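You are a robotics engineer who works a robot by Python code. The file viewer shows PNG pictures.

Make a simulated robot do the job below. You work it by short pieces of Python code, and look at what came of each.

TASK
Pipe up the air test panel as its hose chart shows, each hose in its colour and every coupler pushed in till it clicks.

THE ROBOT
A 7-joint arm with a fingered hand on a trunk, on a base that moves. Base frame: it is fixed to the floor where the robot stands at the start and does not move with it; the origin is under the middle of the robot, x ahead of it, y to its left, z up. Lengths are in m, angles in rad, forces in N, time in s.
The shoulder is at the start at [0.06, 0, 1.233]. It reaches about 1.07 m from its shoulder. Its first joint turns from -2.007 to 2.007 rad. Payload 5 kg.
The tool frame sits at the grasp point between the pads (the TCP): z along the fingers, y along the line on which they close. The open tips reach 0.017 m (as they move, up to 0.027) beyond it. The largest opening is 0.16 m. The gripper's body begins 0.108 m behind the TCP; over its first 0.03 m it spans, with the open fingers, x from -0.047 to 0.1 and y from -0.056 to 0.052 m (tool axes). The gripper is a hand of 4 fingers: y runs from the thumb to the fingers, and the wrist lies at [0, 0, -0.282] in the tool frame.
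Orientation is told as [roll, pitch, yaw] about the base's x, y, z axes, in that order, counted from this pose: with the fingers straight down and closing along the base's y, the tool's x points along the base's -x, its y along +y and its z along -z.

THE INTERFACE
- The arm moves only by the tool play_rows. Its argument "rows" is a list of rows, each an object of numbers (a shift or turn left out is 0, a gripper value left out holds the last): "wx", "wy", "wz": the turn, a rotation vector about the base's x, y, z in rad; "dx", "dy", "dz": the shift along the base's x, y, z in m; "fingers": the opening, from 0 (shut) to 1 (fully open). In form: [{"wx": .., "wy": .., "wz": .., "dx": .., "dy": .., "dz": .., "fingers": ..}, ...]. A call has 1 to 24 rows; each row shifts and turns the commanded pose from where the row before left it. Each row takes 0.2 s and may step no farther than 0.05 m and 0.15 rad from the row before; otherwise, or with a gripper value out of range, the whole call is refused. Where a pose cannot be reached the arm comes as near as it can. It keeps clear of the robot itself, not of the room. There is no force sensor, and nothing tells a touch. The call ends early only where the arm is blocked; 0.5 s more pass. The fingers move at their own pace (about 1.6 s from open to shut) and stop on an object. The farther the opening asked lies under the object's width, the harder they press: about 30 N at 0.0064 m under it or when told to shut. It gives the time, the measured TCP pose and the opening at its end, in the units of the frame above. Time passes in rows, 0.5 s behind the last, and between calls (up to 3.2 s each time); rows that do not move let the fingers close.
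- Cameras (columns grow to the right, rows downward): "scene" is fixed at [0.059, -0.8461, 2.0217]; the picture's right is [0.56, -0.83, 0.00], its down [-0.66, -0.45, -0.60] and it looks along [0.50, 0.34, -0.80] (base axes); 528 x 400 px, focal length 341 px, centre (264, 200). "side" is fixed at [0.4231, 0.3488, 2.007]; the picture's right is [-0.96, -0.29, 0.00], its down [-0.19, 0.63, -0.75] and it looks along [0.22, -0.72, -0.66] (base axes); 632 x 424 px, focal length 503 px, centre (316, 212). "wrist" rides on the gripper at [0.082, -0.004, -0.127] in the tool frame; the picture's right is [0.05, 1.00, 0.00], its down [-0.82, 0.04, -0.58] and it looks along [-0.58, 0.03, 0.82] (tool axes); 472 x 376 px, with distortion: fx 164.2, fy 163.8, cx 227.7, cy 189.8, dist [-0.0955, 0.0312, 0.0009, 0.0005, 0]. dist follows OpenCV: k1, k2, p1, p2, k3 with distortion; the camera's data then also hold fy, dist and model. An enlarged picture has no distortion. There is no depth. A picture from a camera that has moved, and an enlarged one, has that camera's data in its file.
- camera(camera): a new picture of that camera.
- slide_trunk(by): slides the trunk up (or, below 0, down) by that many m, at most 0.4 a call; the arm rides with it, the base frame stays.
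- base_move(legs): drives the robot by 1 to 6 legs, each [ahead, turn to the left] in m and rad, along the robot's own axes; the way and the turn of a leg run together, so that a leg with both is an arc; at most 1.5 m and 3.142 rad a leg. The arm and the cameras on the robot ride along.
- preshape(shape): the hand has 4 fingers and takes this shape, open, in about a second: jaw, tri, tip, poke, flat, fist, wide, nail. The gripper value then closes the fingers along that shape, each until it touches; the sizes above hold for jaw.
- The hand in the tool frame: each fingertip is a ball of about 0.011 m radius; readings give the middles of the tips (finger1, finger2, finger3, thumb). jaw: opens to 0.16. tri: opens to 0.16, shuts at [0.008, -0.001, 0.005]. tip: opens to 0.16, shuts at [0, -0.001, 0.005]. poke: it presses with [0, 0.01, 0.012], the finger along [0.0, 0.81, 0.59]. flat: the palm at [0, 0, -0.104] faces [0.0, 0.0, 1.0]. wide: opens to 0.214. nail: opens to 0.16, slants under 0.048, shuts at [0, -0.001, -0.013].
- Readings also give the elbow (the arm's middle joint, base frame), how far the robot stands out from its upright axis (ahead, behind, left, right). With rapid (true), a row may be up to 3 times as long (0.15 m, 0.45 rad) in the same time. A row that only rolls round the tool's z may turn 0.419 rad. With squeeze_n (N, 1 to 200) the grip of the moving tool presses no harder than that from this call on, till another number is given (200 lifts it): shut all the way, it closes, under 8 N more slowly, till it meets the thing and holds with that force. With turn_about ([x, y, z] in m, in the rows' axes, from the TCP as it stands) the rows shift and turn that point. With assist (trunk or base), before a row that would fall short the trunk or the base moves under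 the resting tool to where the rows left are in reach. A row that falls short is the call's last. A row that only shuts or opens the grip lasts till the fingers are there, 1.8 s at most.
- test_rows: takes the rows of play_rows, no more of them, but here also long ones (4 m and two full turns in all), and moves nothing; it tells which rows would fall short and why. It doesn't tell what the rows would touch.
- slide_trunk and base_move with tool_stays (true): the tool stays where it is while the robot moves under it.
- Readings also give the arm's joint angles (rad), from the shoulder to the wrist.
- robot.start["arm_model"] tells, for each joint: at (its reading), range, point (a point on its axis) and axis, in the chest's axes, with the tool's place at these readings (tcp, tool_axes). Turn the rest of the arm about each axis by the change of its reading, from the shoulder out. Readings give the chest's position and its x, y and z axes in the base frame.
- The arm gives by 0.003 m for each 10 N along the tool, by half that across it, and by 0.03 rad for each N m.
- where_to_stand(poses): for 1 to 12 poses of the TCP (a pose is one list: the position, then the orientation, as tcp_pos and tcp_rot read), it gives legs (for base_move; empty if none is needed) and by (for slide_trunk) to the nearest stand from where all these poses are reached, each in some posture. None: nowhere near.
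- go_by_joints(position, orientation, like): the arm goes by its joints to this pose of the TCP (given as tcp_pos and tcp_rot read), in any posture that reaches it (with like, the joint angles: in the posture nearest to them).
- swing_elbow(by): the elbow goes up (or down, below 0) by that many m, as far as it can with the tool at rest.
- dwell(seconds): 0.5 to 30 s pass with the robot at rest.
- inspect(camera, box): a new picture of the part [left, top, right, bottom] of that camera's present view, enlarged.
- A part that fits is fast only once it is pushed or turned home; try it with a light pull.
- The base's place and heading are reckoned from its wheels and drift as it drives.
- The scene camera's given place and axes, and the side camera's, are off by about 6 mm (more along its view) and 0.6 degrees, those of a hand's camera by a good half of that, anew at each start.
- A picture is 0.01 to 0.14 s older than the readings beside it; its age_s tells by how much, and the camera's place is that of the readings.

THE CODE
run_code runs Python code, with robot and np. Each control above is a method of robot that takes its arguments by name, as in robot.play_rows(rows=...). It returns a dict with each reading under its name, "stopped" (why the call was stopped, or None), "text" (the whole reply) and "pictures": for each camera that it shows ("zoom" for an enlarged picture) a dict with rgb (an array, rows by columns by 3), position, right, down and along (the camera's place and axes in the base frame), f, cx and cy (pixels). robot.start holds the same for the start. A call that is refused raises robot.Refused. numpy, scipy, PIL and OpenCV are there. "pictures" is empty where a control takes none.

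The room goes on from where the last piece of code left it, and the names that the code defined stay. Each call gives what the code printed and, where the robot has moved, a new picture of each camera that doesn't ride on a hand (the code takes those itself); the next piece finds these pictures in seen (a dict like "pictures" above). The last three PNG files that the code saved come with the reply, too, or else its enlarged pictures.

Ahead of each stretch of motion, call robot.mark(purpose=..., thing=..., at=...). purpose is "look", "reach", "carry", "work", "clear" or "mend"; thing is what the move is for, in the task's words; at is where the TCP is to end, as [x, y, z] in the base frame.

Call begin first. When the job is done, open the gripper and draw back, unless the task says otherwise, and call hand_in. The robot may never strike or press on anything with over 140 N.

Request:
begin()

```text
The code runs in /workdir/runs/start0.
time: 0.0
tcp_pos: [0.4467, 0.2691, 1.2974]
tcp_rot: [-0.001, -0.001, -0.001]
width: 0.1598
shape: jaw
fingertips: [[0.03, 0.0904, 0.007], [-0.0002, 0.0894, 0.007], [-0.0305, 0.0901, 0.0067], [-0.0004, -0.0923, 0.0044]]
joint angles: [0.335, 0.185, 1.072, 1.66, -0.668, 1.669, -1.316]
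elbow: [0.1547, 0.0046, 1.6092]
trunk travel left (down, up): [-0.842, 0.148]
robot x, y, heading: [-0.0013, -0.0005, 0.0]
stands out: [0.503, 0.302, 0.372, 0.345]
chest position: [-0.0009, -0.0, 1.2343]
chest axes: [[1.0, 0.0, 0.0], [0.0, 1.0, -0.0001], [0.0, 0.0001, 1.0]]
at 0 s; pictures: scene, side
```

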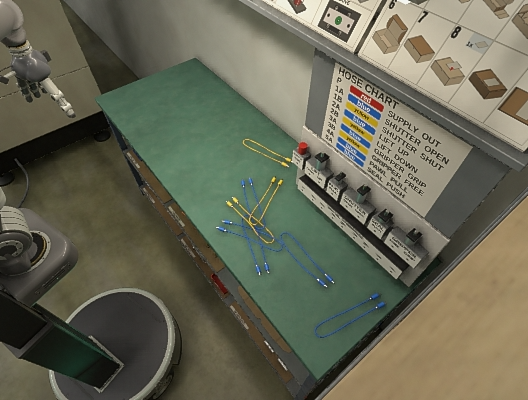

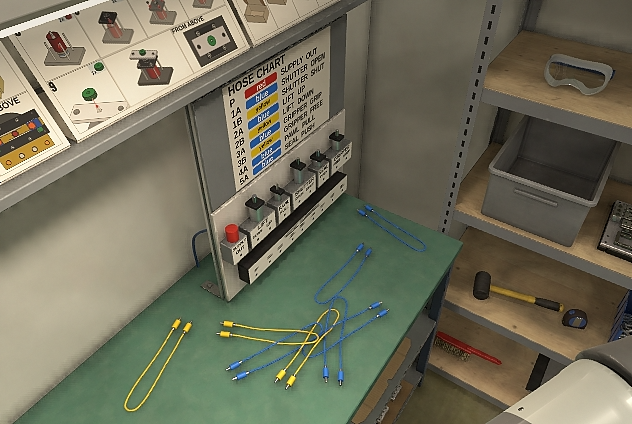

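```python
import json
from PIL import Image
print({k:(v if k not in('pictures',) else None) for k,v in robot.start.items()})
for k,p in robot.start['pictures'].items():
    print(k,{a:b for a,b in p.items() if a!='rgb'})
def save(p,name): Image.fromarray(np.asarray(p['rgb']).astype(np.uint8)).save(name)
r=robot.inspect(camera='scene',box=[310,55,470,215]); save(r['pictures']['zoom'],'a.png'); print(r['text'])
print({a:(b if a!='rgb' else b.shape) for a,b in r['pictures']['zoom'].items()})
r=robot.inspect(camera='scene',box=[280,130,450,300]); save(r['pictures']['zoom'],'b.png')
r=robot.inspect(camera='side',box=[205,125,365,300]); save(r['pictures']['zoom'],'c.png')
```

```text
{'stopped': None, 'text': 'time: 0.0\ntcp_pos: [0.4467, 0.2691, 1.2974]\ntcp_rot: [-0.001, -0.001, -0.001]\nwidth: 0.1598\nshape: jaw\nfingertips: [[0.03, 0.0904, 0.007], [-0.0002, 0.0894, 0.007], [-0.0305, 0.0901, 0.0067], [-0.0004, -0.0923, 0.0044]]\njoint angles: [0.335, 0.185, 1.072, 1.66, -0.668, 1.669, -1.316]\nelbow: [0.1547, 0.0046, 1.6092]\ntrunk travel left (down, up): [-0.842, 0.148]\nrobot x, y, heading: [-0.0013, -0.0005, 0.0]\nstands out: [0.503, 0.302, 0.372, 0.345]\nchest position: [-0.0009, -0.0, 1.2343]\nchest axes: [[1.0, 0.0, 0.0], [0.0, 1.0, -0.0001], [0.0, 0.0001, 1.0]]', 'time': 0.0, 'tcp_pos': [0.4467, 0.2691, 1.2974], 'tcp_rot': [-0.001, -0.001, -0.001], 'width': 0.1598, 'shape': 'jaw', 'fingertips': [[0.03, 0.0904, 0.007], [-0.0002, 0.0894, 0.007], [-0.0305, 0.0901, 0.0067], [-0.0004, -0.0923, 0.0044]], 'joint angles': [0.335, 0.185, 1.072, 1.66, -0.668, 1.669, -1.316], 'elbow': [0.1547, 0.0046, 1.6092], 'trunk travel left (down, up)': [-0.842, 0.148], 'robot x, y, heading': [-0.0013, -0.0005, 0.0], 'stands out': [0.503, 0.302, 0.372, 0.345], 'chest position': [-0.0009,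 -0.0, 1.2343], 'chest axes': [[1.0, 0.0, 0.0], [0.0, 1.0, -0.0001], [0.0, 0.0001, 1.0]], 'pictures': None, 'arm_model': {'at': [0.33458, 0.18518, 1.07093, 1.66033, -0.66916, 1.66801, -1.31615], 'range': [[-1.95477, 1.95477], [-0.31416, 2.70526], [-2.56563, 2.56563], [0.03491, 2.56563], [-2.86234, 2.86234], [-2.86234, 2.86234], [-3.00197, 3.00197]], 'point': [[0.06, -0.0001, -0.0999], [0.06, -0.0002, 0.0001], [0.0801, -0.0072, 0.1141], [0.1562, 0.0031, 0.3768], [0.2556, 0.0882, 0.3931], [0.4467, 0.2692, 0.3462], [0.4468, 0.2693, 0.2762]], 'axis': [[0.0, 0.0001, -1.0], [0.3284, 0.9445, 0.0001], [0.1739, -0.0606, 0.9829], [-0.6574, 0.736, 0.1617], [0.7147, 0.677, -0.1756], [-0.2173, 0.8385, -0.4996], [0.0015, 0.001, -1.0]], 'slides': [False, False, False, False, False, False, False], 'tcp': [0.4471, 0.2695, 0.0645], 'tool_axes': [[-1.0, 0.0001, -0.0015], [0.0001, 1.0, 0.001], [0.0015, 0.001, -1.0]]}}
scene {'position': array([ 0.059 , -0.8461,  2.0217]), 'right': array([ 0.5589, -0.8292,  0.    ]), 'down': array([-0.6615, -0.4459, -0.603 ]), 'along': array([ 0.5001,  0.3371, -0.7977]), 'f': 340.6, 'cx': 264.0, 'cy': 200.0, 'age_s': 0.071}
wrist {'position': array([0.3646, 0.2644, 1.424 ]), 'right': array([-5.120e-02,  9.987e-01,  2.000e-04]), 'down': array([0.8149, 0.0417, 0.5781]), 'along': array([ 0.5773,  0.0297, -0.816 ]), 'f': 164.2, 'cx': 227.7, 'cy': 189.8, 'fy': 163.8, 'dist': array([-0.0955,  0.0312,  0.0009,  0.0005,  0.    ]), 'model': 'radial', 'age_s': 0.076}
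side {'position': array([0.4231, 0.3488, 2.007 ]), 'right': array([-0.9565, -0.2918,  0.    ]), 'down': array([-0.1931,  0.6329, -0.7497]), 'along': array([ 0.2187, -0.7171, -0.6617]), 'f': 503.1, 'cx': 316.0, 'cy': 212.0, 'age_s': 0.085}
2.50 times; it has an f, cx and cy of its own
{'position': array([ 0.059 , -0.8461,  2.0217]), 'right': array([ 0.5589, -0.8292,  0.    ]), 'down': array([-0.6615, -0.4459, -0.603 ]), 'along': array([ 0.5001,  0.3371, -0.7977]), 'f': 851.5, 'cx': -51.0, 'cy': 362.5, 'age_s': 0.071, 'rgb': (400, 528, 3)}
at 0 s; pictures: a.png, b.png, c.png
```

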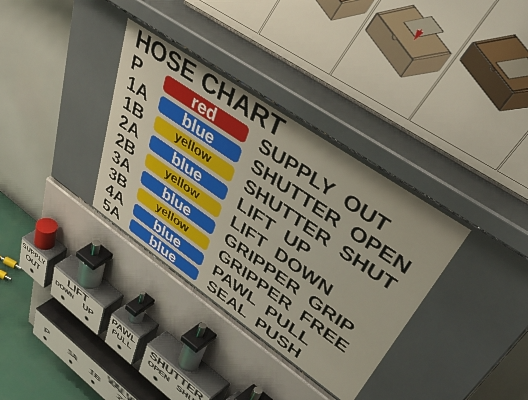

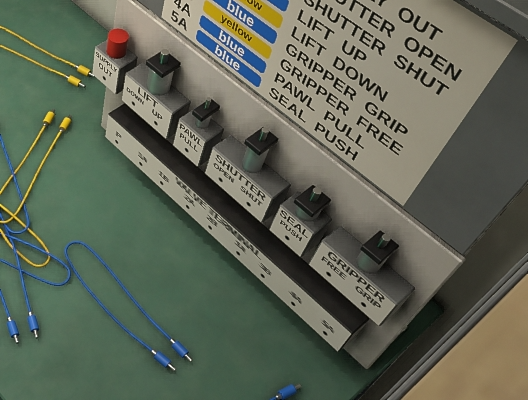

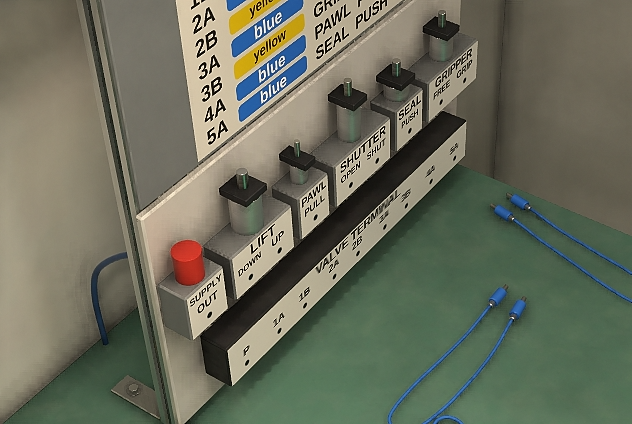

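```python
r=robot.inspect(camera='scene',box=[200,130,340,295]); save(r['pictures']['zoom'],'a.png')
r=robot.inspect(camera='scene',box=[90,90,330,400]); save(r['pictures']['zoom'],'b.png')
r=robot.inspect(camera='side',box=[205,270,405,405]); save(r['pictures']['zoom'],'c.png')
```

```text
at 0 s; pictures: a.png, b.png, c.png
```

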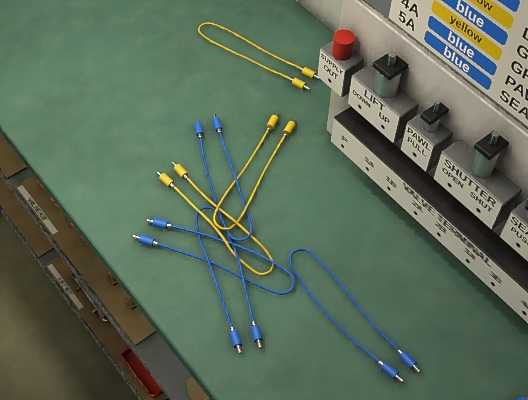

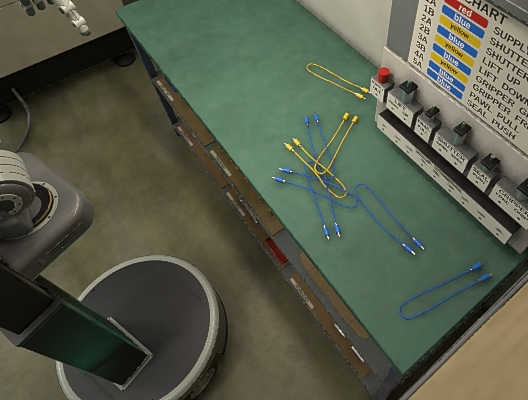

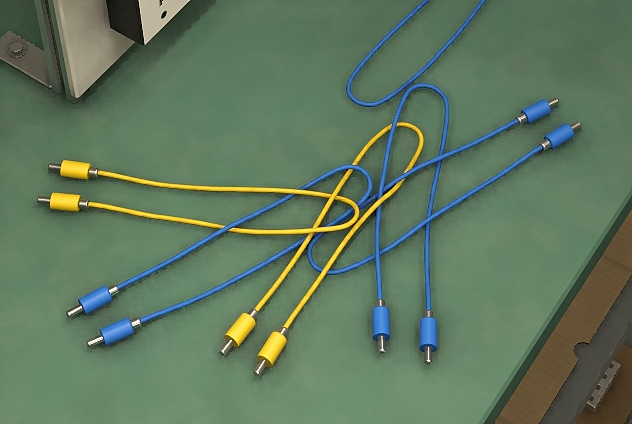

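```python
r=robot.camera(camera='wrist'); save(r['pictures']['wrist'],'a.png')
r=robot.inspect(camera='scene',box=[185,245,265,325]); save(r['pictures']['zoom'],'b.png')
r=robot.inspect(camera='side',box=[0,210,320,424]); save(r['pictures']['zoom'],'c.png')
```

```text
at 0 s; pictures: a.png, b.png, c.png
```

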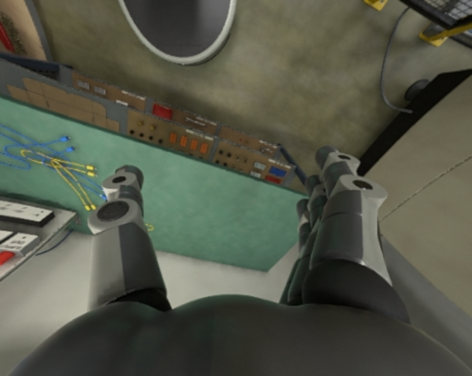

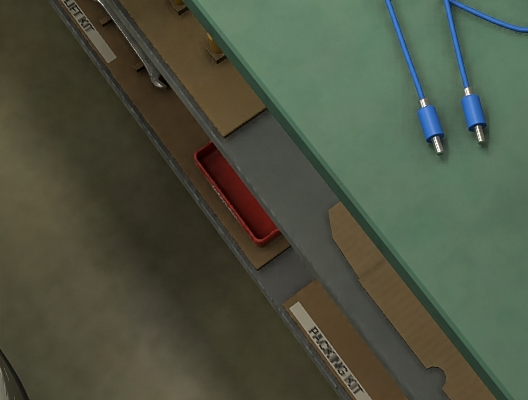

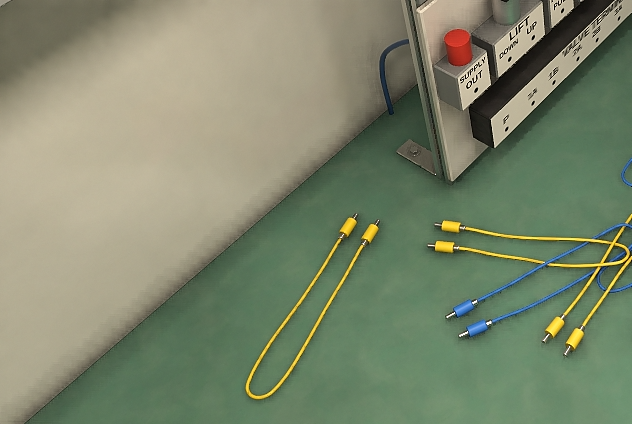

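```python
r=robot.inspect(camera='side',box=[320,150,480,290]); save(r['pictures']['zoom'],'a.png')
r=robot.inspect(camera='scene',box=[290,230,460,390]); save(r['pictures']['zoom'],'b.png')
r=robot.inspect(camera='side',box=[400,150,632,424]); save(r['pictures']['zoom'],'c.png')
```

```text
at 0 s; pictures: a.png, b.png, c.png
```

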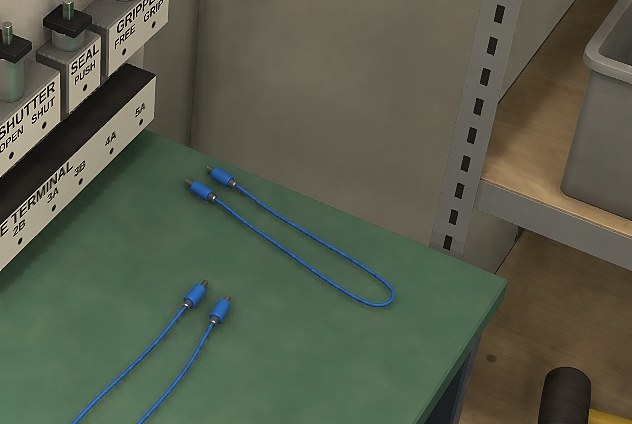

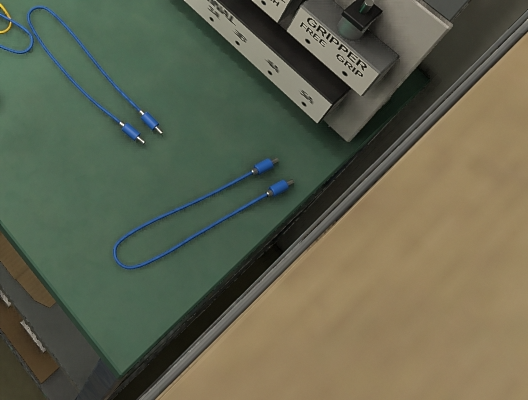

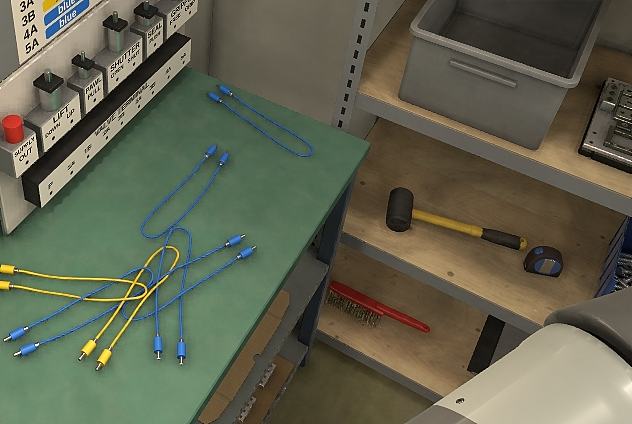

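```python
import cv2, pickle
Z={}
def zoom(cam,box,name=None):
    r=robot.inspect(camera=cam,box=box); p=r['pictures']['zoom']
    if name: save(p,name+'.png'); Z[name]=p
    return p
zoom('side',[215,215,305,290],'s1'); zoom('side',[260,170,350,245],'s2'); zoom('side',[290,135,380,210],'s3')
for k in Z: print(k,{a:b for a,b in Z[k].items() if a in('f','cx','cy')})
```

```text
s1 {'f': 2844.1, 'cx': 632.6, 'cy': -17.0}
s2 {'f': 2844.1, 'cx': 378.2, 'cy': 237.4}
s3 {'f': 2844.1, 'cx': 208.6, 'cy': 435.3}
at 0 s; pictures: s1.png, s2.png, s3.png
```

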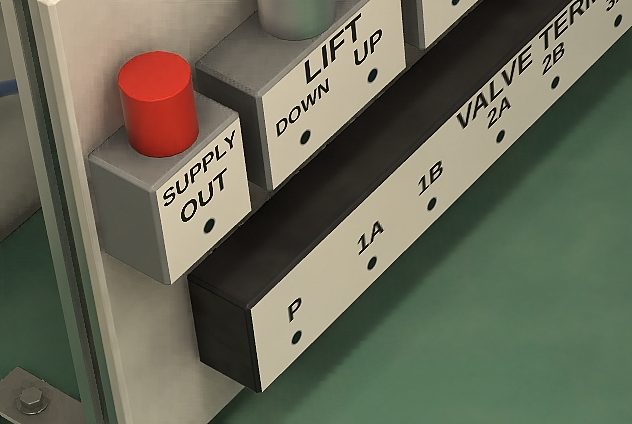

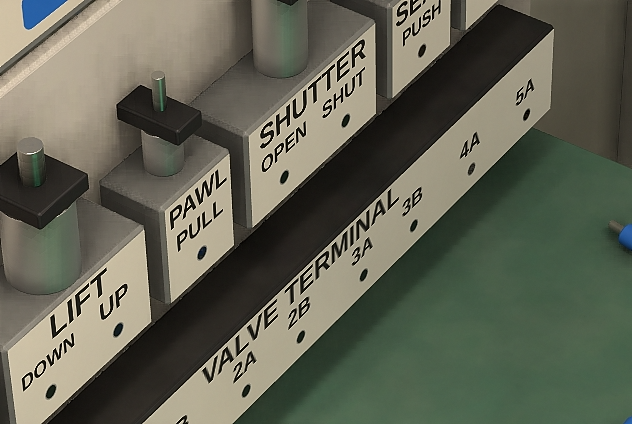

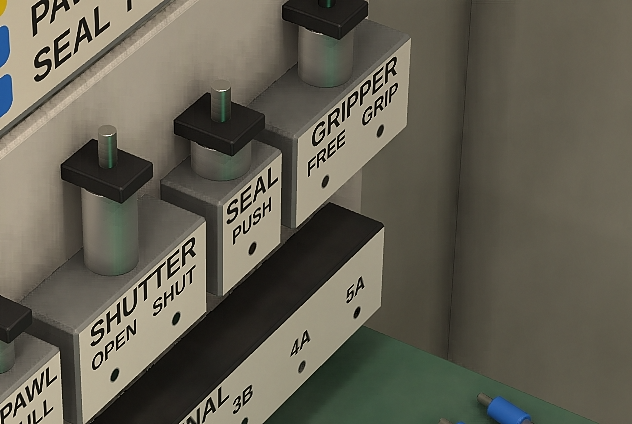

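```python
zoom('scene',[285,145,365,215],'c1'); zoom('scene',[315,180,395,250],'c2'); zoom('scene',[350,215,430,285],'c3')
for k in Z: print(k,{a:b for a,b in Z[k].items() if a in('f','cx','cy')})
```

```text
s1 {'f': 2844.1, 'cx': 632.6, 'cy': -17.0}
s2 {'f': 2844.1, 'cx': 378.2, 'cy': 237.4}
s3 {'f': 2844.1, 'cx': 208.6, 'cy': 435.3}
c1 {'f': 1946.3, 'cx': -84.6, 'cy': 314.3}
c2 {'f': 1946.3, 'cx': -256.0, 'cy': 114.3}
c3 {'f': 1946.3, 'cx': -456.0, 'cy': -85.7}
at 0 s; pictures: c1.png, c2.png, c3.png
```

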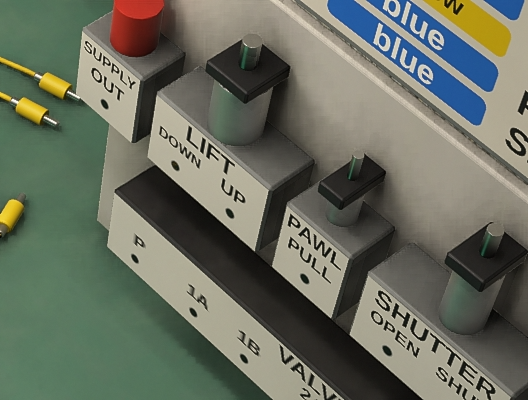

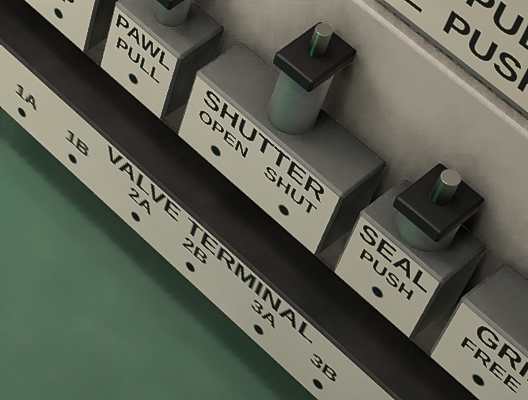

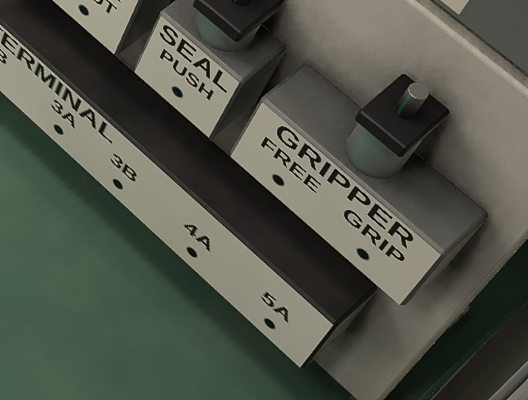

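```python
np.set_printoptions(precision=4,suppress=True,linewidth=160)
def ray(p,u,v):
    d=np.array(p['along'])+np.array(p['right'])*(u-p['cx'])/p['f']+np.array(p['down'])*(v-p['cy'])/p.get('fy',p['f'])
    return np.array(p['position'],float),d/np.linalg.norm(d)
def proj(p,X):
    d=np.asarray(X)-np.array(p['position'])
    z=d@np.array(p['along'])
    return np.stack([p['cx']+p['f']*(d@np.array(p['right']))/z,p['cy']+p.get('fy',p['f'])*(d@np.array(p['down']))/z],-1)
def tri(rays):
    A=np.zeros((3,3));b=np.zeros(3)
    for o,d in rays:
        M=np.eye(3)-np.outer(d,d);A+=M;b+=M@o
    X=np.linalg.solve(A,b)
    return X,[float(np.linalg.norm(np.cross(X-o,d))) for o,d in rays]
def blob(p,u,v,r=11):
    g=np.asarray(p['rgb']).astype(float).mean(2)
    u=int(round(u));v=int(round(v))
    w=g[max(v-r,0):v+r+1,max(u-r,0):u+r+1]
    bg=np.percentile(w,80); lo=w.min()
    m=(w<bg-(bg-lo)*0.35).astype(np.uint8)
    n,l=cv2.connectedComponents(m)
    yy,xx=np.mgrid[:w.shape[0],:w.shape[1]]
    cy0,cx0=v-max(v-r,0),u-max(u-r,0)
    best=min(range(1,n),key=lambda i:np.min((yy[l==i]-cy0)**2+(xx[l==i]-cx0)**2))
    return xx[l==best].mean()+max(u-r,0)+0.5,yy[l==best].mean()+max(v-r,0)+0.5
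H={'SUP':(('s1',209,226),('c1',105,103)),'DOWN':(('s1',306,137),('c1',175,166)),'UP':(('s1',373,76),('c1',230,213)),
'PULL':(('s2',202,253),('c1',305,278)),'OPEN':(('s2',284,177),('c2',215,150)),'SHUT':(('s2',345,121),('c2',284,210)),
'PUSH':(('s2',422,50),('c2',377,292)),'FREE':(('s3',325,181),('c3',278,180)),'GRIP':(('s3',380,131),('c3',363,254)),
'P':(('s1',296,337),('c1',135,258)),'1A':(('s1',372,263),('c1',194,312)),'1B':(('s1',432,204),('c1',243,358)),
'2A':(('s1',500,136),('c2',135,216)),'2B':(('s2',301,337),('c2',190,266)),'3A':(('s2',363,275),('c2',259,329)),
'3B':(('s2',414,226),('c3',119,184)),'4A':(('s2',471,169),('c3',192,252)),'5A':(('s2',526,115),('c3',270,324))}
HR={};HX={}
for k,obs in H.items():
    rs=[ray(Z[n],*blob(Z[n],u,v)) for n,u,v in obs]
    HR[k]=rs;X,e=tri(rs);HX[k]=X;print(k,X,np.round(e,4))
```

```text
SUP [ 0.8688 -0.451   1.0716] [0.0015 0.0015]
DOWN [ 0.8482 -0.5169  1.0712] [0.001 0.001]
UP [ 0.8328 -0.5655  1.071 ] [0.0007 0.0007]
PULL [ 0.8126 -0.6293  1.071 ] [0.0003 0.0003]
OPEN [ 0.7916 -0.696   1.0708] [0.0002 0.0002]
SHUT [ 0.775  -0.7483  1.0709] [0.0005 0.0005]
PUSH [ 0.7533 -0.8168  1.0707] [0.001 0.001]
FREE [ 0.7312 -0.8861  1.0709] [0.0014 0.0014]
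GRIP [ 0.7136 -0.941   1.071 ] [0.0018 0.0018]
P [ 0.854 -0.495  0.953] [0.0016 0.0016]
1A [ 0.8361 -0.5521  0.9526] [0.0012 0.0012]
1B [ 0.8212 -0.5997  0.9527] [0.0009 0.0009]
2A [ 0.8031 -0.6569  0.9525] [0.0005 0.0005]
2B [ 0.788  -0.7044  0.9526] [0.0002 0.0002]
3A [ 0.7699 -0.7615  0.9526] [0.0002 0.0002]
3B [ 0.7549 -0.8088  0.9525] [0.0005 0.0005]
4A [ 0.7368 -0.8657  0.9527] [0.0008 0.0008]
5A [ 0.7187 -0.9225  0.9527] [0.0012 0.0012]
at 0 s; pictures: none, as the robot has not moved
```

```python
zoom('side',[210,310,330,390],'s4'); zoom('side',[280,285,400,390],'s5'); zoom('side',[290,290,360,360],'s6')
```

```text
at 0 s; pictures: s4.png, s5.png, s6.png
```

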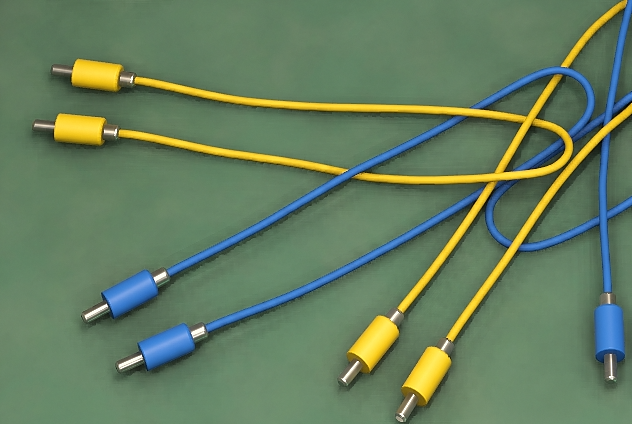

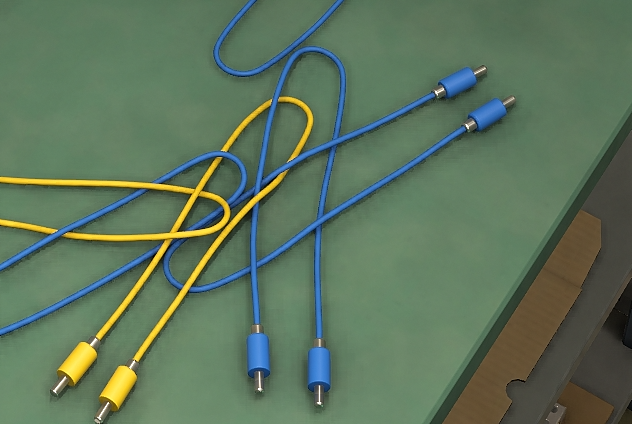

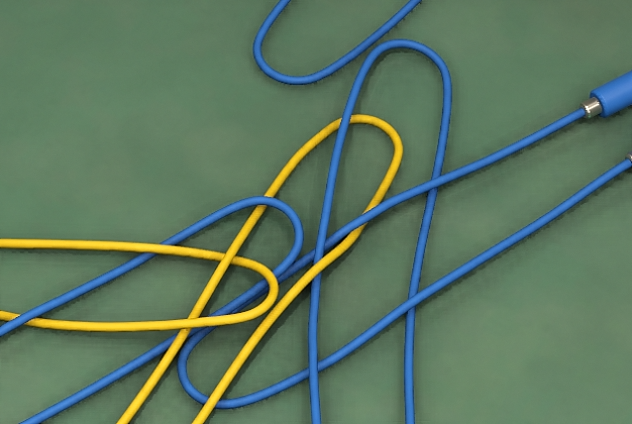

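```python
zoom('scene',[210,170,298,240],'c4'); zoom('scene',[210,210,298,280],'c5'); zoom('scene',[235,205,295,260],'c6')
```

```text
at 0 s; pictures: c4.png, c5.png, c6.png
```

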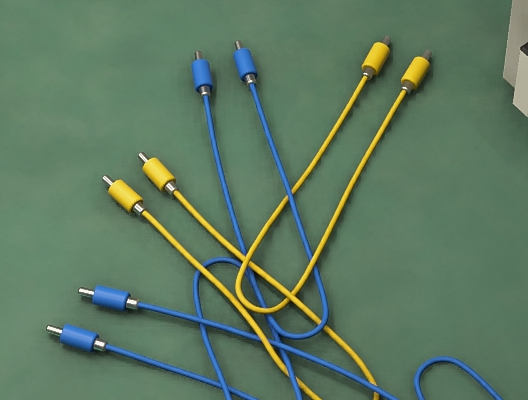

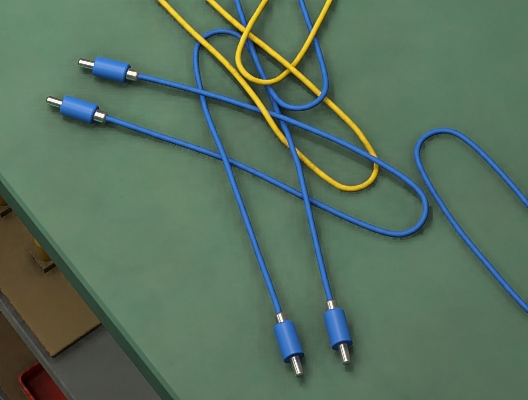

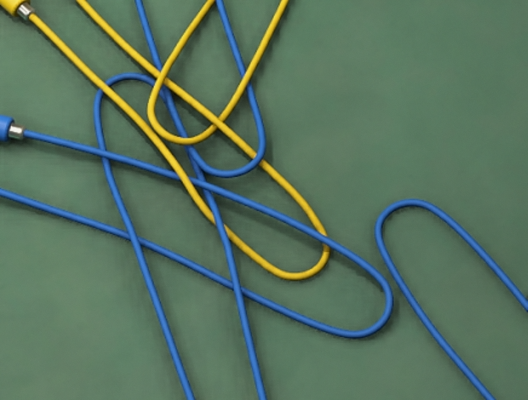

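```python
zoom('side',[140,295,230,365],'s7'); zoom('side',[330,190,420,270],'s8'); zoom('scene',[305,255,393,325],'c7'); zoom('scene',[235,125,305,180],'c8')
im=np.hstack([Z['c7']['rgb'],Z['c8']['rgb']]); Image.fromarray(im).save('c78.png')
save(Z['s7'],'s7.png'); save(Z['s8'],'s8.png')
```

```text
at 0 s; pictures: c78.png, s7.png, s8.png
```

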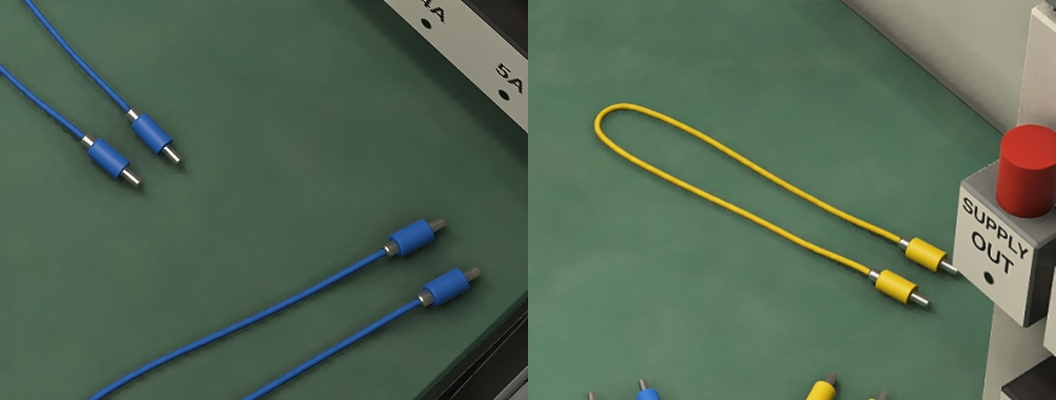

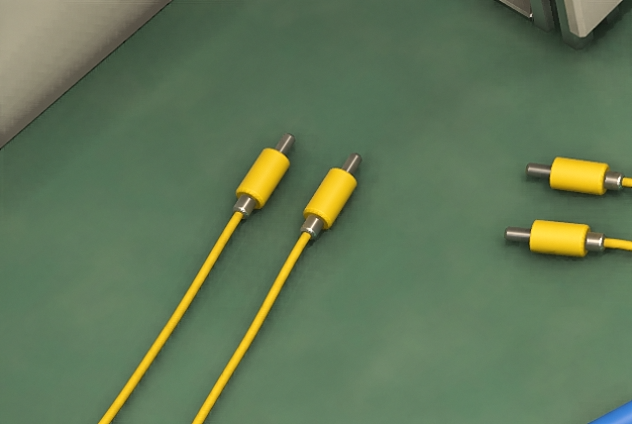

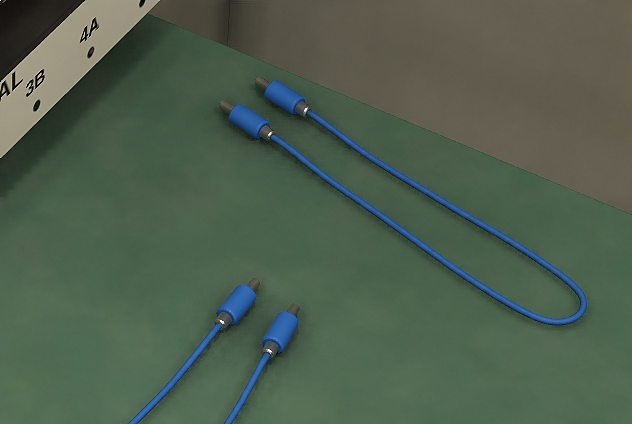

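```python
def cmask(p,col):
    hsv=cv2.cvtColor(np.asarray(p['rgb']).astype(np.uint8),cv2.COLOR_RGB2HSV)
    h,s,v=[hsv[...,i].astype(int) for i in range(3)]
    if col=='y': return ((h>15)&(h<33)&(s>130)&(v>70)).astype(np.uint8)
    return ((h>98)&(h<122)&(s>110)&(v>45)).astype(np.uint8)
def sleeve(p,col,u,v,k=13):
    m=cmask(p,col)
    n,l,st,ce=cv2.connectedComponentsWithStats(m)
    i=l[int(v),int(u)]
    if i==0:
        yy,xx=np.nonzero(m); j=np.argmin((xx-u)**2+(yy-v)**2); i=l[yy[j],xx[j]]
    mm=(l==i).astype(np.uint8)
    if st[i,4]>3500: mm=cv2.morphologyEx(mm,cv2.MORPH_OPEN,cv2.getStructuringElement(cv2.MORPH_ELLIPSE,(k,k)))
    yy,xx=np.nonzero(mm)
    s=(xx-u)**2+(yy-v)**2<45**2
    return xx[s].mean()+.5,yy[s].mean()+.5,int(s.sum())
# name: colour, side(view,centre,tip,tail), scene(...)
C={'Y1a':('y',('s7',(263,178),(291,135),(241,213)),('c8',(397,255),(431,271),(372,242))),
'Y1b':('y',('s7',(330,198),(357,154),(307,234)),('c8',(367,287),(402,304),(343,274))),
'Y2a':('y',('s4',(97,75),(52,70),(135,80)),('c4',(416,72),(430,51),(405,92))),
'Y2b':('y',('s4',(80,129),(33,125),(119,133)),('c4',(375,57),(389,37),(365,77))),
'B1a':('b',('s4',(130,294),(83,317),(168,274)),('c4',(245,64),(237,41),(251,84))),
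'B1b':('b',('s4',(166,347),(117,366),(206,329)),('c4',(202,75),(197,52),(206,96))),
'Y3a':('y',('s4',(373,344),(342,383),(401,312)),('c4',(157,172),(140,153),(174,192))),
'Y3b':('y',('s4',(426,376),(400,419),(450,341)),('c4',(123,194),(104,177),(142,211))),
'B2a':('b',('s5',(258,354),(260,390),(257,325)),('c5',(111,69),(79,63),(138,76))),
'B2b':('b',('s5',(319,368),(319,404),(319,339)),('c5',(78,109),(48,100),(106,119))),
'B3a':('b',('s5',(458,82),(486,69),(435,94)),('c5',(338,327),(347,363),(330,301))),
'B3b':('b',('s5',(488,114),(515,99),(466,127)),('c5',(289,341),(299,375),(279,314))),
'B4a':('b',('s8',(237,303),(257,279),(220,324)),('c7',(152,134),(180,163),(130,111))),
'B4b':('b',('s8',(281,330),(296,305),(268,354)),('c7',(110,159),(140,185),(85,138))),
'B5a':('b',('s8',(248,120),(221,102),(272,135)),('c7',(412,237),(444,222),(386,251))),
'B5b':('b',('s8',(283,96),(256,81),(308,113)),('c7',(446,286),(480,271),(421,301))),
}
CP={}
for k,(col,a,b) in C.items():
    sa=sleeve(Z[a[0]],col,*a[1]); sb=sleeve(Z[b[0]],col,*b[1])
    X,e=tri([ray(Z[a[0]],*sa[:2]),ray(Z[b[0]],*sb[:2])])
    T,e2=tri([ray(Z[a[0]],*a[2]),ray(Z[b[0]],*b[2])]); B,e3=tri([ray(Z[a[0]],*a[3]),ray(Z[b[0]],*b[3])])
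    d=T-B
    CP[k]=dict(X=X,T=T,B=B,yaw=np.arctan2(d[1],d[0]),rays=[ray(Z[a[0]],*sa[:2]),ray(Z[b[0]],*sb[:2])])
    print(k,X,round(e[0],4),'yaw',round(np.degrees(np.arctan2(d[1],d[0])),1),'tip',round(np.linalg.norm(T-X),4),'tail',round(np.linalg.norm(B-X),4),'dz',round(d[2],4),sa[2],sb[2])
```

```text
Y1a [ 1.0263 -0.3264  0.8793] 0.0029 yaw -91.0 tip 0.0251 tail 0.0193 dz 0.0001 1788 809
Y1b [ 0.9924 -0.3254  0.8796] 0.0029 yaw -91.9 tip 0.0256 tail 0.0195 dz 0.0007 1812 815
Y2a [ 0.8929 -0.369   0.8777] 0.0031 yaw 7.8 tip 0.0245 tail 0.0205 dz -0.0002 1383 536
Y2b [ 0.8876 -0.3363  0.8776] 0.0033 yaw 9.2 tip 0.0244 tail 0.0208 dz -0.0013 1439 556
B1a [ 0.8242 -0.2565  0.8801] 0.0035 yaw 49.1 tip 0.0243 tail 0.0202 dz 0.0007 1555 500
B1b [ 0.7967 -0.2358  0.8802] 0.0037 yaw 44.5 tip 0.0239 tail 0.0202 dz 0.0012 1616 512
Y3a [ 0.7031 -0.2651  0.8806] 0.0027 yaw 71.2 tip 0.0242 tail 0.0207 dz -0.0002 1667 584
Y3b [ 0.6737 -0.2568  0.8807] 0.0025 yaw 76.9 tip 0.0242 tail 0.0201 dz -0.0023 1696 605
B2a [ 0.5981 -0.303   0.8798] 0.0018 yaw 108.6 tip 0.0234 tail 0.0204 dz -0.001 898 689
B2b [ 0.5597 -0.3047  0.8798] 0.0018 yaw 104.4 tip 0.0232 tail 0.0208 dz 0.0006 914 713
B3a [ 0.5232 -0.5444  0.8798] 0.0015 yaw -131.9 tip 0.0243 tail 0.0196 dz -0.0013 701 807
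B3b [ 0.4981 -0.5233  0.8804] 0.0016 yaw -128.6 tip 0.0241 tail 0.0195 dz -0.0013 718 807
B4a [ 0.614  -0.7537  0.8796] 0.0 yaw -107.2 tip 0.0249 tail 0.0194 dz 0.0003 865 889
B4b [ 0.5844 -0.7391  0.8799] 0.0002 yaw -100.2 tip 0.025 tail 0.0191 dz 0.0003 867 913
B5a [ 0.645  -0.9168  0.877 ] 0.0011 yaw -30.4 tip 0.0234 tail 0.0207 dz -0.0011 799 985
B5b [ 0.6281 -0.9459  0.8772] 0.0012 yaw -30.3 tip 0.0247 tail 0.0202 dz -0.0018 797 1021
at 0 s; pictures: none, as the robot has not moved
```

```python
zoom('scene',[0,30,100,130],'h1')
S0=robot.start['pictures']
def onz(p,u,v,z):
    o,d=ray(p,u,v); return o+d*(z-o[2])/d[2]
for uv in [(97,98),(196,58),(317,378),(433,270)]: print('scene bench',uv,onz(S0['scene'],*uv,0.87))
for uv in [(462,241),(352,423),(346,194),(20,423),(190,272)]: print('side bench',uv,onz(S0['side'],*uv,0.87))
Image.fromarray(cv2.resize(S0['scene']['rgb'],None,fx=2,fy=2,interpolation=cv2.INTER_CUBIC)).save('a.png')
Image.fromarray(cv2.resize(S0['side']['rgb'],None,fx=2,fy=2,interpolation=cv2.INTER_CUBIC)).save('b.png')
```

```text
scene bench (97, 98) [0.8506 0.791  0.87  ]
scene bench (196, 58) [1.4595 0.6055 0.87  ]
scene bench (317, 378) [ 0.3088 -0.8719  0.87  ]
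scene bench (433, 270) [ 0.8606 -1.0535  0.87  ]
side bench (462, 241) [ 0.3102 -0.8856  0.87  ]
side bench (352, 423) [ 0.5038 -0.2016  0.87  ]
side bench (346, 194) [ 0.725  -1.0072  0.87  ]
side bench (20, 423) [1.239  0.0227 0.87  ]
side bench (190, 272) [ 1.0819 -0.5118  0.87  ]
at 0 s; pictures: h1.png, a.png, b.png
```

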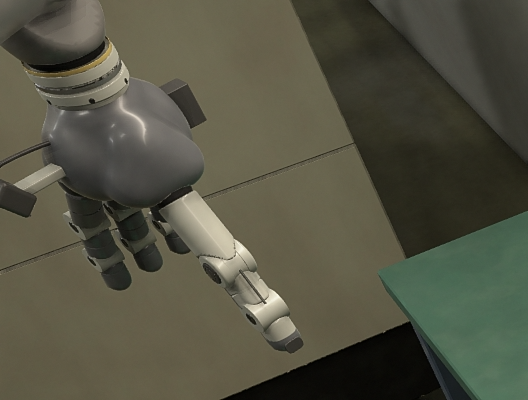

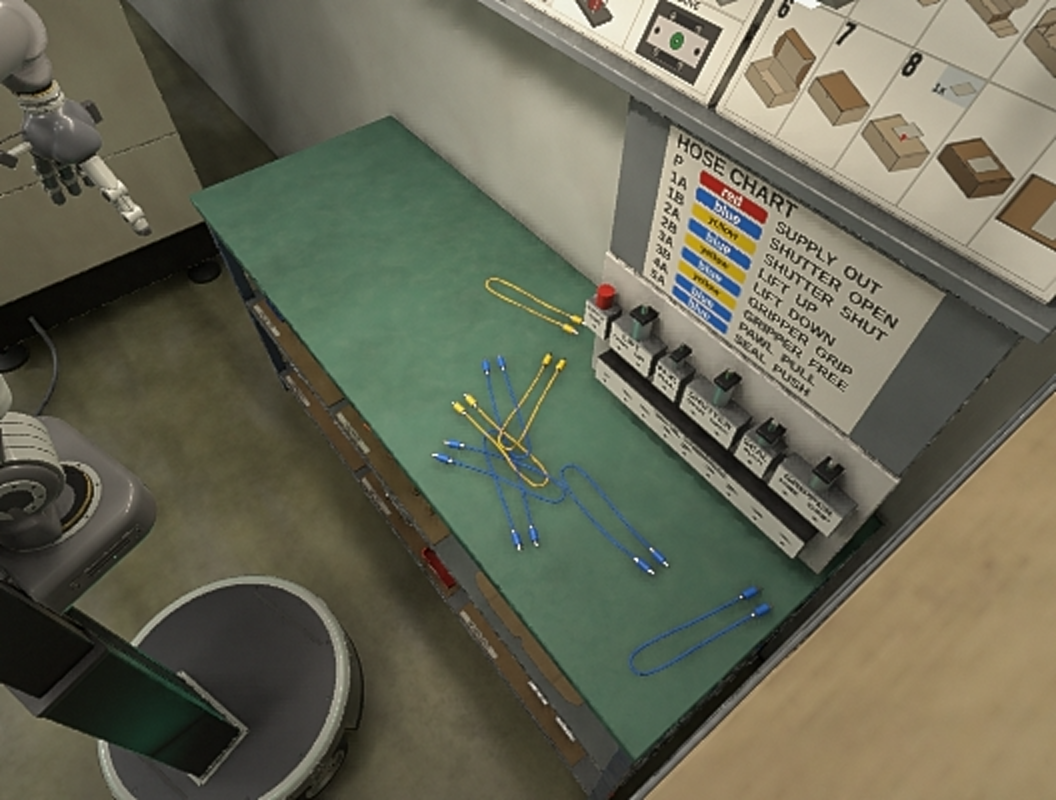

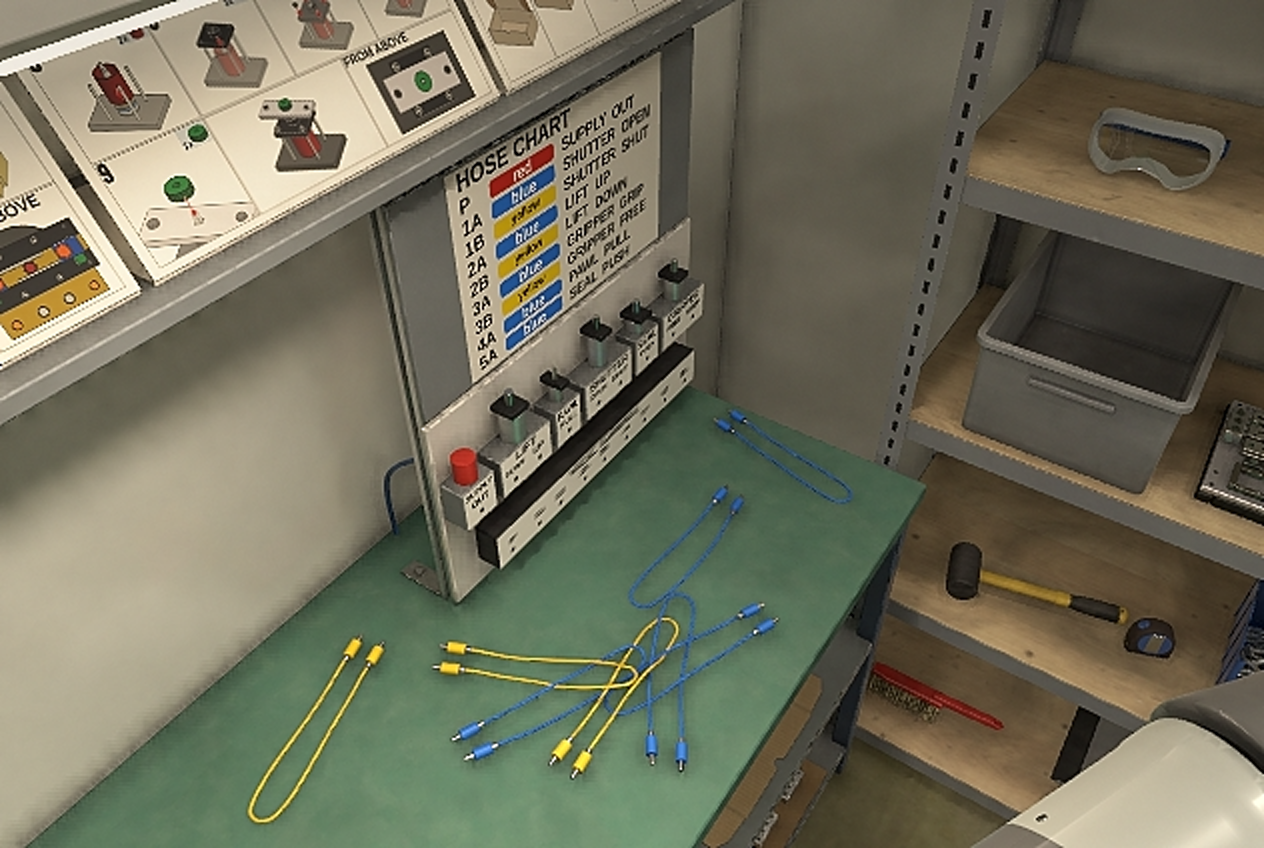

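```python
zoom('wrist',[0,40,170,170],'w1'); zoom('wrist',[140,80,320,215],'w2'); zoom('wrist',[0,170,130,290],'w3')
print({a:b for a,b in Z['w1'].items() if a!='rgb'})
```

```text
{'position': array([0.3646, 0.2644, 1.424 ]), 'right': array([-0.0512,  0.9987,  0.0002]), 'down': array([0.8149, 0.0417, 0.5781]), 'along': array([ 0.5773,  0.0297, -0.816 ]), 'f': 421.1, 'cx': 622.0, 'cy': 421.8, 'age_s': 0.076}
at 0 s; pictures: w1.png, w2.png, w3.png
```

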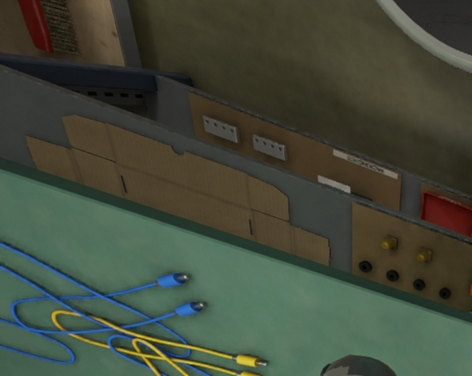

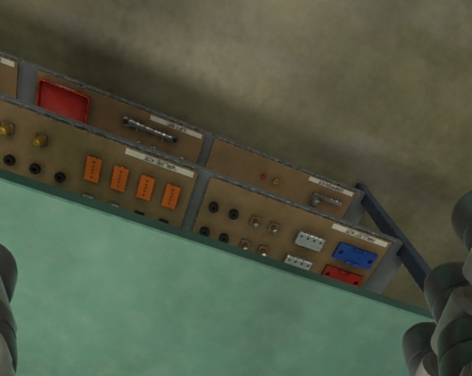

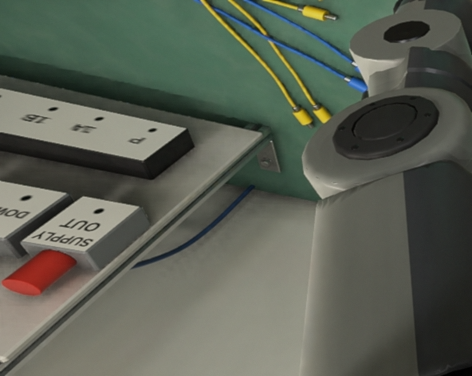

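```python
from scipy.spatial.transform import Rotation as Ro
from scipy.optimize import least_squares
AM=robot.start['arm_model']; Q0=np.array(AM['at']); RNG=np.array(AM['range']); PT=np.array(AM['point']); AX=np.array(AM['axis']); AX/=np.linalg.norm(AX,axis=1)[:,None]
TCP0=np.array(AM['tcp']); RT0=Ro.from_matrix(np.array(AM['tool_axes']).T).as_matrix()
def rod(a,t):
    K=np.array([[0,-a[2],a[1]],[a[2],0,-a[0]],[-a[1],a[0],0]]);return np.eye(3)+np.sin(t)*K+(1-np.cos(t))*K@K
def fk(q,full=False):
    R=np.eye(3);t=np.zeros(3);pts=[];axs=[]
    for i in range(7):
        pts.append(R@PT[i]+t);axs.append(R@AX[i])
        Ri=rod(AX[i],q[i]-Q0[i]); t=R@(PT[i]-Ri@PT[i])+t; R=R@Ri
    p=R@TCP0+t;Rt=R@RT0
    return (p,Rt,np.array(pts),np.array(axs)) if full else (p,Rt)
RREF=np.diag([-1.,1,-1])
def rpy2R(r): return Ro.from_euler('xyz',r).as_matrix()@RREF
def R2rpy(R): return Ro.from_matrix(R@RREF.T).as_euler('xyz')
Rz=lambda a:rod([0,0,1],a); Ry=lambda a:rod([0,1,0],a); Rx=lambda a:rod([1,0,0],a)
def ik(p,R,q,it=60,null=0.15):
    q=np.array(q,float);mid=RNG.mean(1);half=(RNG[:,1]-RNG[:,0])/2
    for k in range(it):
        pp,RR,pts,axs=fk(q,True)
        e=np.r_[p-pp,0.3*Ro.from_matrix(R@RR.T).as_rotvec()]
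        J=np.vstack([np.cross(axs,pp-pts).T,0.3*axs.T])
        Ji=J.T@np.linalg.inv(J@J.T+1e-4*np.eye(6))
        dq=Ji@e
        if k<it-8: dq+=(np.eye(7)-Ji@J)@(-null*((q-mid)/half)**3)
        s=np.abs(dq).max()
        if s>0.3:dq*=0.3/s
        q=np.clip(q+dq,RNG[:,0],RNG[:,1])
    pp,RR=fk(q)
    return q,np.linalg.norm(p-pp)+0.3*np.linalg.norm(Ro.from_matrix(R@RR.T).as_rotvec())
Xs=np.array(list(HX.values())); c=Xs.mean(0); u,s,vt=np.linalg.svd(Xs[:,:2]-c[:2]); Lv=np.r_[vt[0]*np.sign(vt[0][1]),0]; Nv=np.array([Lv[1],-Lv[0],0]); PY=np.arctan2(Nv[1],Nv[0])
ab=lambda X:np.array([np.dot(X,Nv),np.dot(X,Lv),X[2]])
ba=lambda a,b,z:a*Nv+b*Lv+np.array([0,0,z])
print(np.degrees(PY),Nv,Lv)
for k in HX: print(k,ab(HX[k]))
for k in CP: print(k,ab(CP[k]['X']),round(np.degrees(CP[k]['yaw']-PY)))
# ledge, rack
X,e=tri([ray(S0['scene'],356,53),ray(S0['side'],250,48)]);print('ledge card corner',ab(X),e)
X,e=tri([ray(S0['scene'],315,48),ray(S0['side'],190,106)]);print('panel top left',ab(X),e)
for uv in [(528,203),(310,400)]:
    for z in (1.4,1.6,1.8): print('rack edge',uv,z,ab(onz(S0['scene'],*uv,z)))
def onb(p,u,v,b):
    o,d=ray(p,u,v); return o+d*(b-o@Lv)/(d@Lv)
for b in(-0.78,-0.82,-0.86):print(b,[ab(onb(S0['side'],*uv,b)) for uv in [(446,230),(494,5),(484,88),(632,128),(456,211),(632,283)]])
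print('base',[ab(onz(S0['scene'],*uv,0.28)) for uv in [(180,338),(130,290),(50,370),(150,395),(80,312)]])
print(np.linalg.norm(PT[3]-PT[1]),np.linalg.norm(PT[5]-PT[3]))
```

```text
-17.581895313207042 [ 0.9533 -0.3021  0.    ] [0.3021 0.9533 0.    ]
SUP [ 0.9645 -0.1675  1.0716]
DOWN [ 0.9647 -0.2365  1.0712]
UP [ 0.9648 -0.2875  1.071 ]
PULL [ 0.9648 -0.3544  1.071 ]
OPEN [ 0.9649 -0.4244  1.0708]
SHUT [ 0.9648 -0.4793  1.0709]
PUSH [ 0.9648 -0.5511  1.0707]
FREE [ 0.9647 -0.6238  1.0709]
GRIP [ 0.9646 -0.6815  1.071 ]
P [ 0.9636 -0.2139  0.953 ]
1A [ 0.9638 -0.2738  0.9526]
1B [ 0.964  -0.3237  0.9527]
2A [ 0.964  -0.3836  0.9525]
2B [ 0.964  -0.4335  0.9526]
3A [ 0.9639 -0.4933  0.9526]
3B [ 0.9639 -0.543   0.9525]
4A [ 0.9639 -0.6027  0.9527]
5A [ 0.9638 -0.6623  0.9527]
Y1a [ 1.077  -0.0011  0.8793] -73
Y1b [ 1.0443 -0.0104  0.8796] -74
Y2a [ 0.9627 -0.082   0.8777] 25
Y2b [ 0.9477 -0.0524  0.8776] 27
B1a [0.8632 0.0045 0.8801] 67
B1b [0.8307 0.0159 0.8802] 62
Y3a [ 0.7503 -0.0403  0.8806] 89
Y3b [ 0.7198 -0.0413  0.8807] 94
B2a [ 0.6617 -0.1082  0.8798] 126
B2b [ 0.6256 -0.1214  0.8798] 122
B3a [ 0.6632 -0.3609  0.8798] -114
B3b [ 0.6329 -0.3484  0.8804] -111
B4a [ 0.813  -0.5331  0.8796] -90
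B4b [ 0.7804 -0.5281  0.8799] -83
B5a [ 0.8918 -0.6791  0.877 ] -13
B5b [ 0.8845 -0.712   0.8772] -13
ledge card corner [ 0.9909 -0.3017  1.5658] [2.7840091682459897e-05, 2.784009168245458e-05]
panel top left [ 1.0176 -0.1372  1.4978] [0.0008406180736844002, 0.0008406180736848579]
rack edge (528, 203) 1.4 [ 1.0687 -0.8003  1.4   ]
rack edge (528, 203) 1.6 [ 0.8252 -0.7966  1.6   ]
rack edge (528, 203) 1.8 [ 0.5817 -0.7929  1.8   ]
rack edge (310, 400) 1.4 [ 0.4141 -0.7771  1.4   ]
rack edge (310, 400) 1.6 [ 0.3812 -0.7809  1.6   ]
rack edge (310, 400) 1.8 [ 0.3483 -0.7846  1.8   ]
-0.78 [array([ 0.6292, -0.78  ,  0.8601]), array([ 0.6407, -0.78  ,  1.5867]), array([ 0.6176, -0.78  ,  1.3785]), array([ 0.2635, -0.78  ,  1.382 ]), array([ 0.6121, -0.78  ,  0.9523]), array([ 0.0971, -0.78  ,  0.9455])]
-0.82 [array([ 0.6399, -0.82  ,  0.8231]), array([ 0.6518, -0.82  ,  1.5732]), array([ 0.6279, -0.82  ,  1.3583]), array([ 0.2624, -0.82  ,  1.3618]), array([ 0.6222, -0.82  ,  0.9183]), array([ 0.0907, -0.82  ,  0.9113])]
-0.86 [array([ 0.6506, -0.86  ,  0.7861]), array([ 0.6628, -0.86  ,  1.5596]), array([ 0.6382, -0.86  ,  1.338 ]), array([ 0.2613, -0.86  ,  1.3417]), array([ 0.6323, -0.86  ,  0.8843]), array([ 0.0842, -0.86  ,  0.8771])]
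base [array([ 0.2798, -0.1661,  0.28  ]), array([0.1948, 0.2156, 0.28  ]), array([-0.2664,  0.0849,  0.28  ]), array([ 0.051, -0.297,  0.28 ]), array([-0.0577,  0.2653,  0.28  ])]
0.3888035750864439 0.39514025358092786
at 0 s; pictures: none, as the robot has not moved
```

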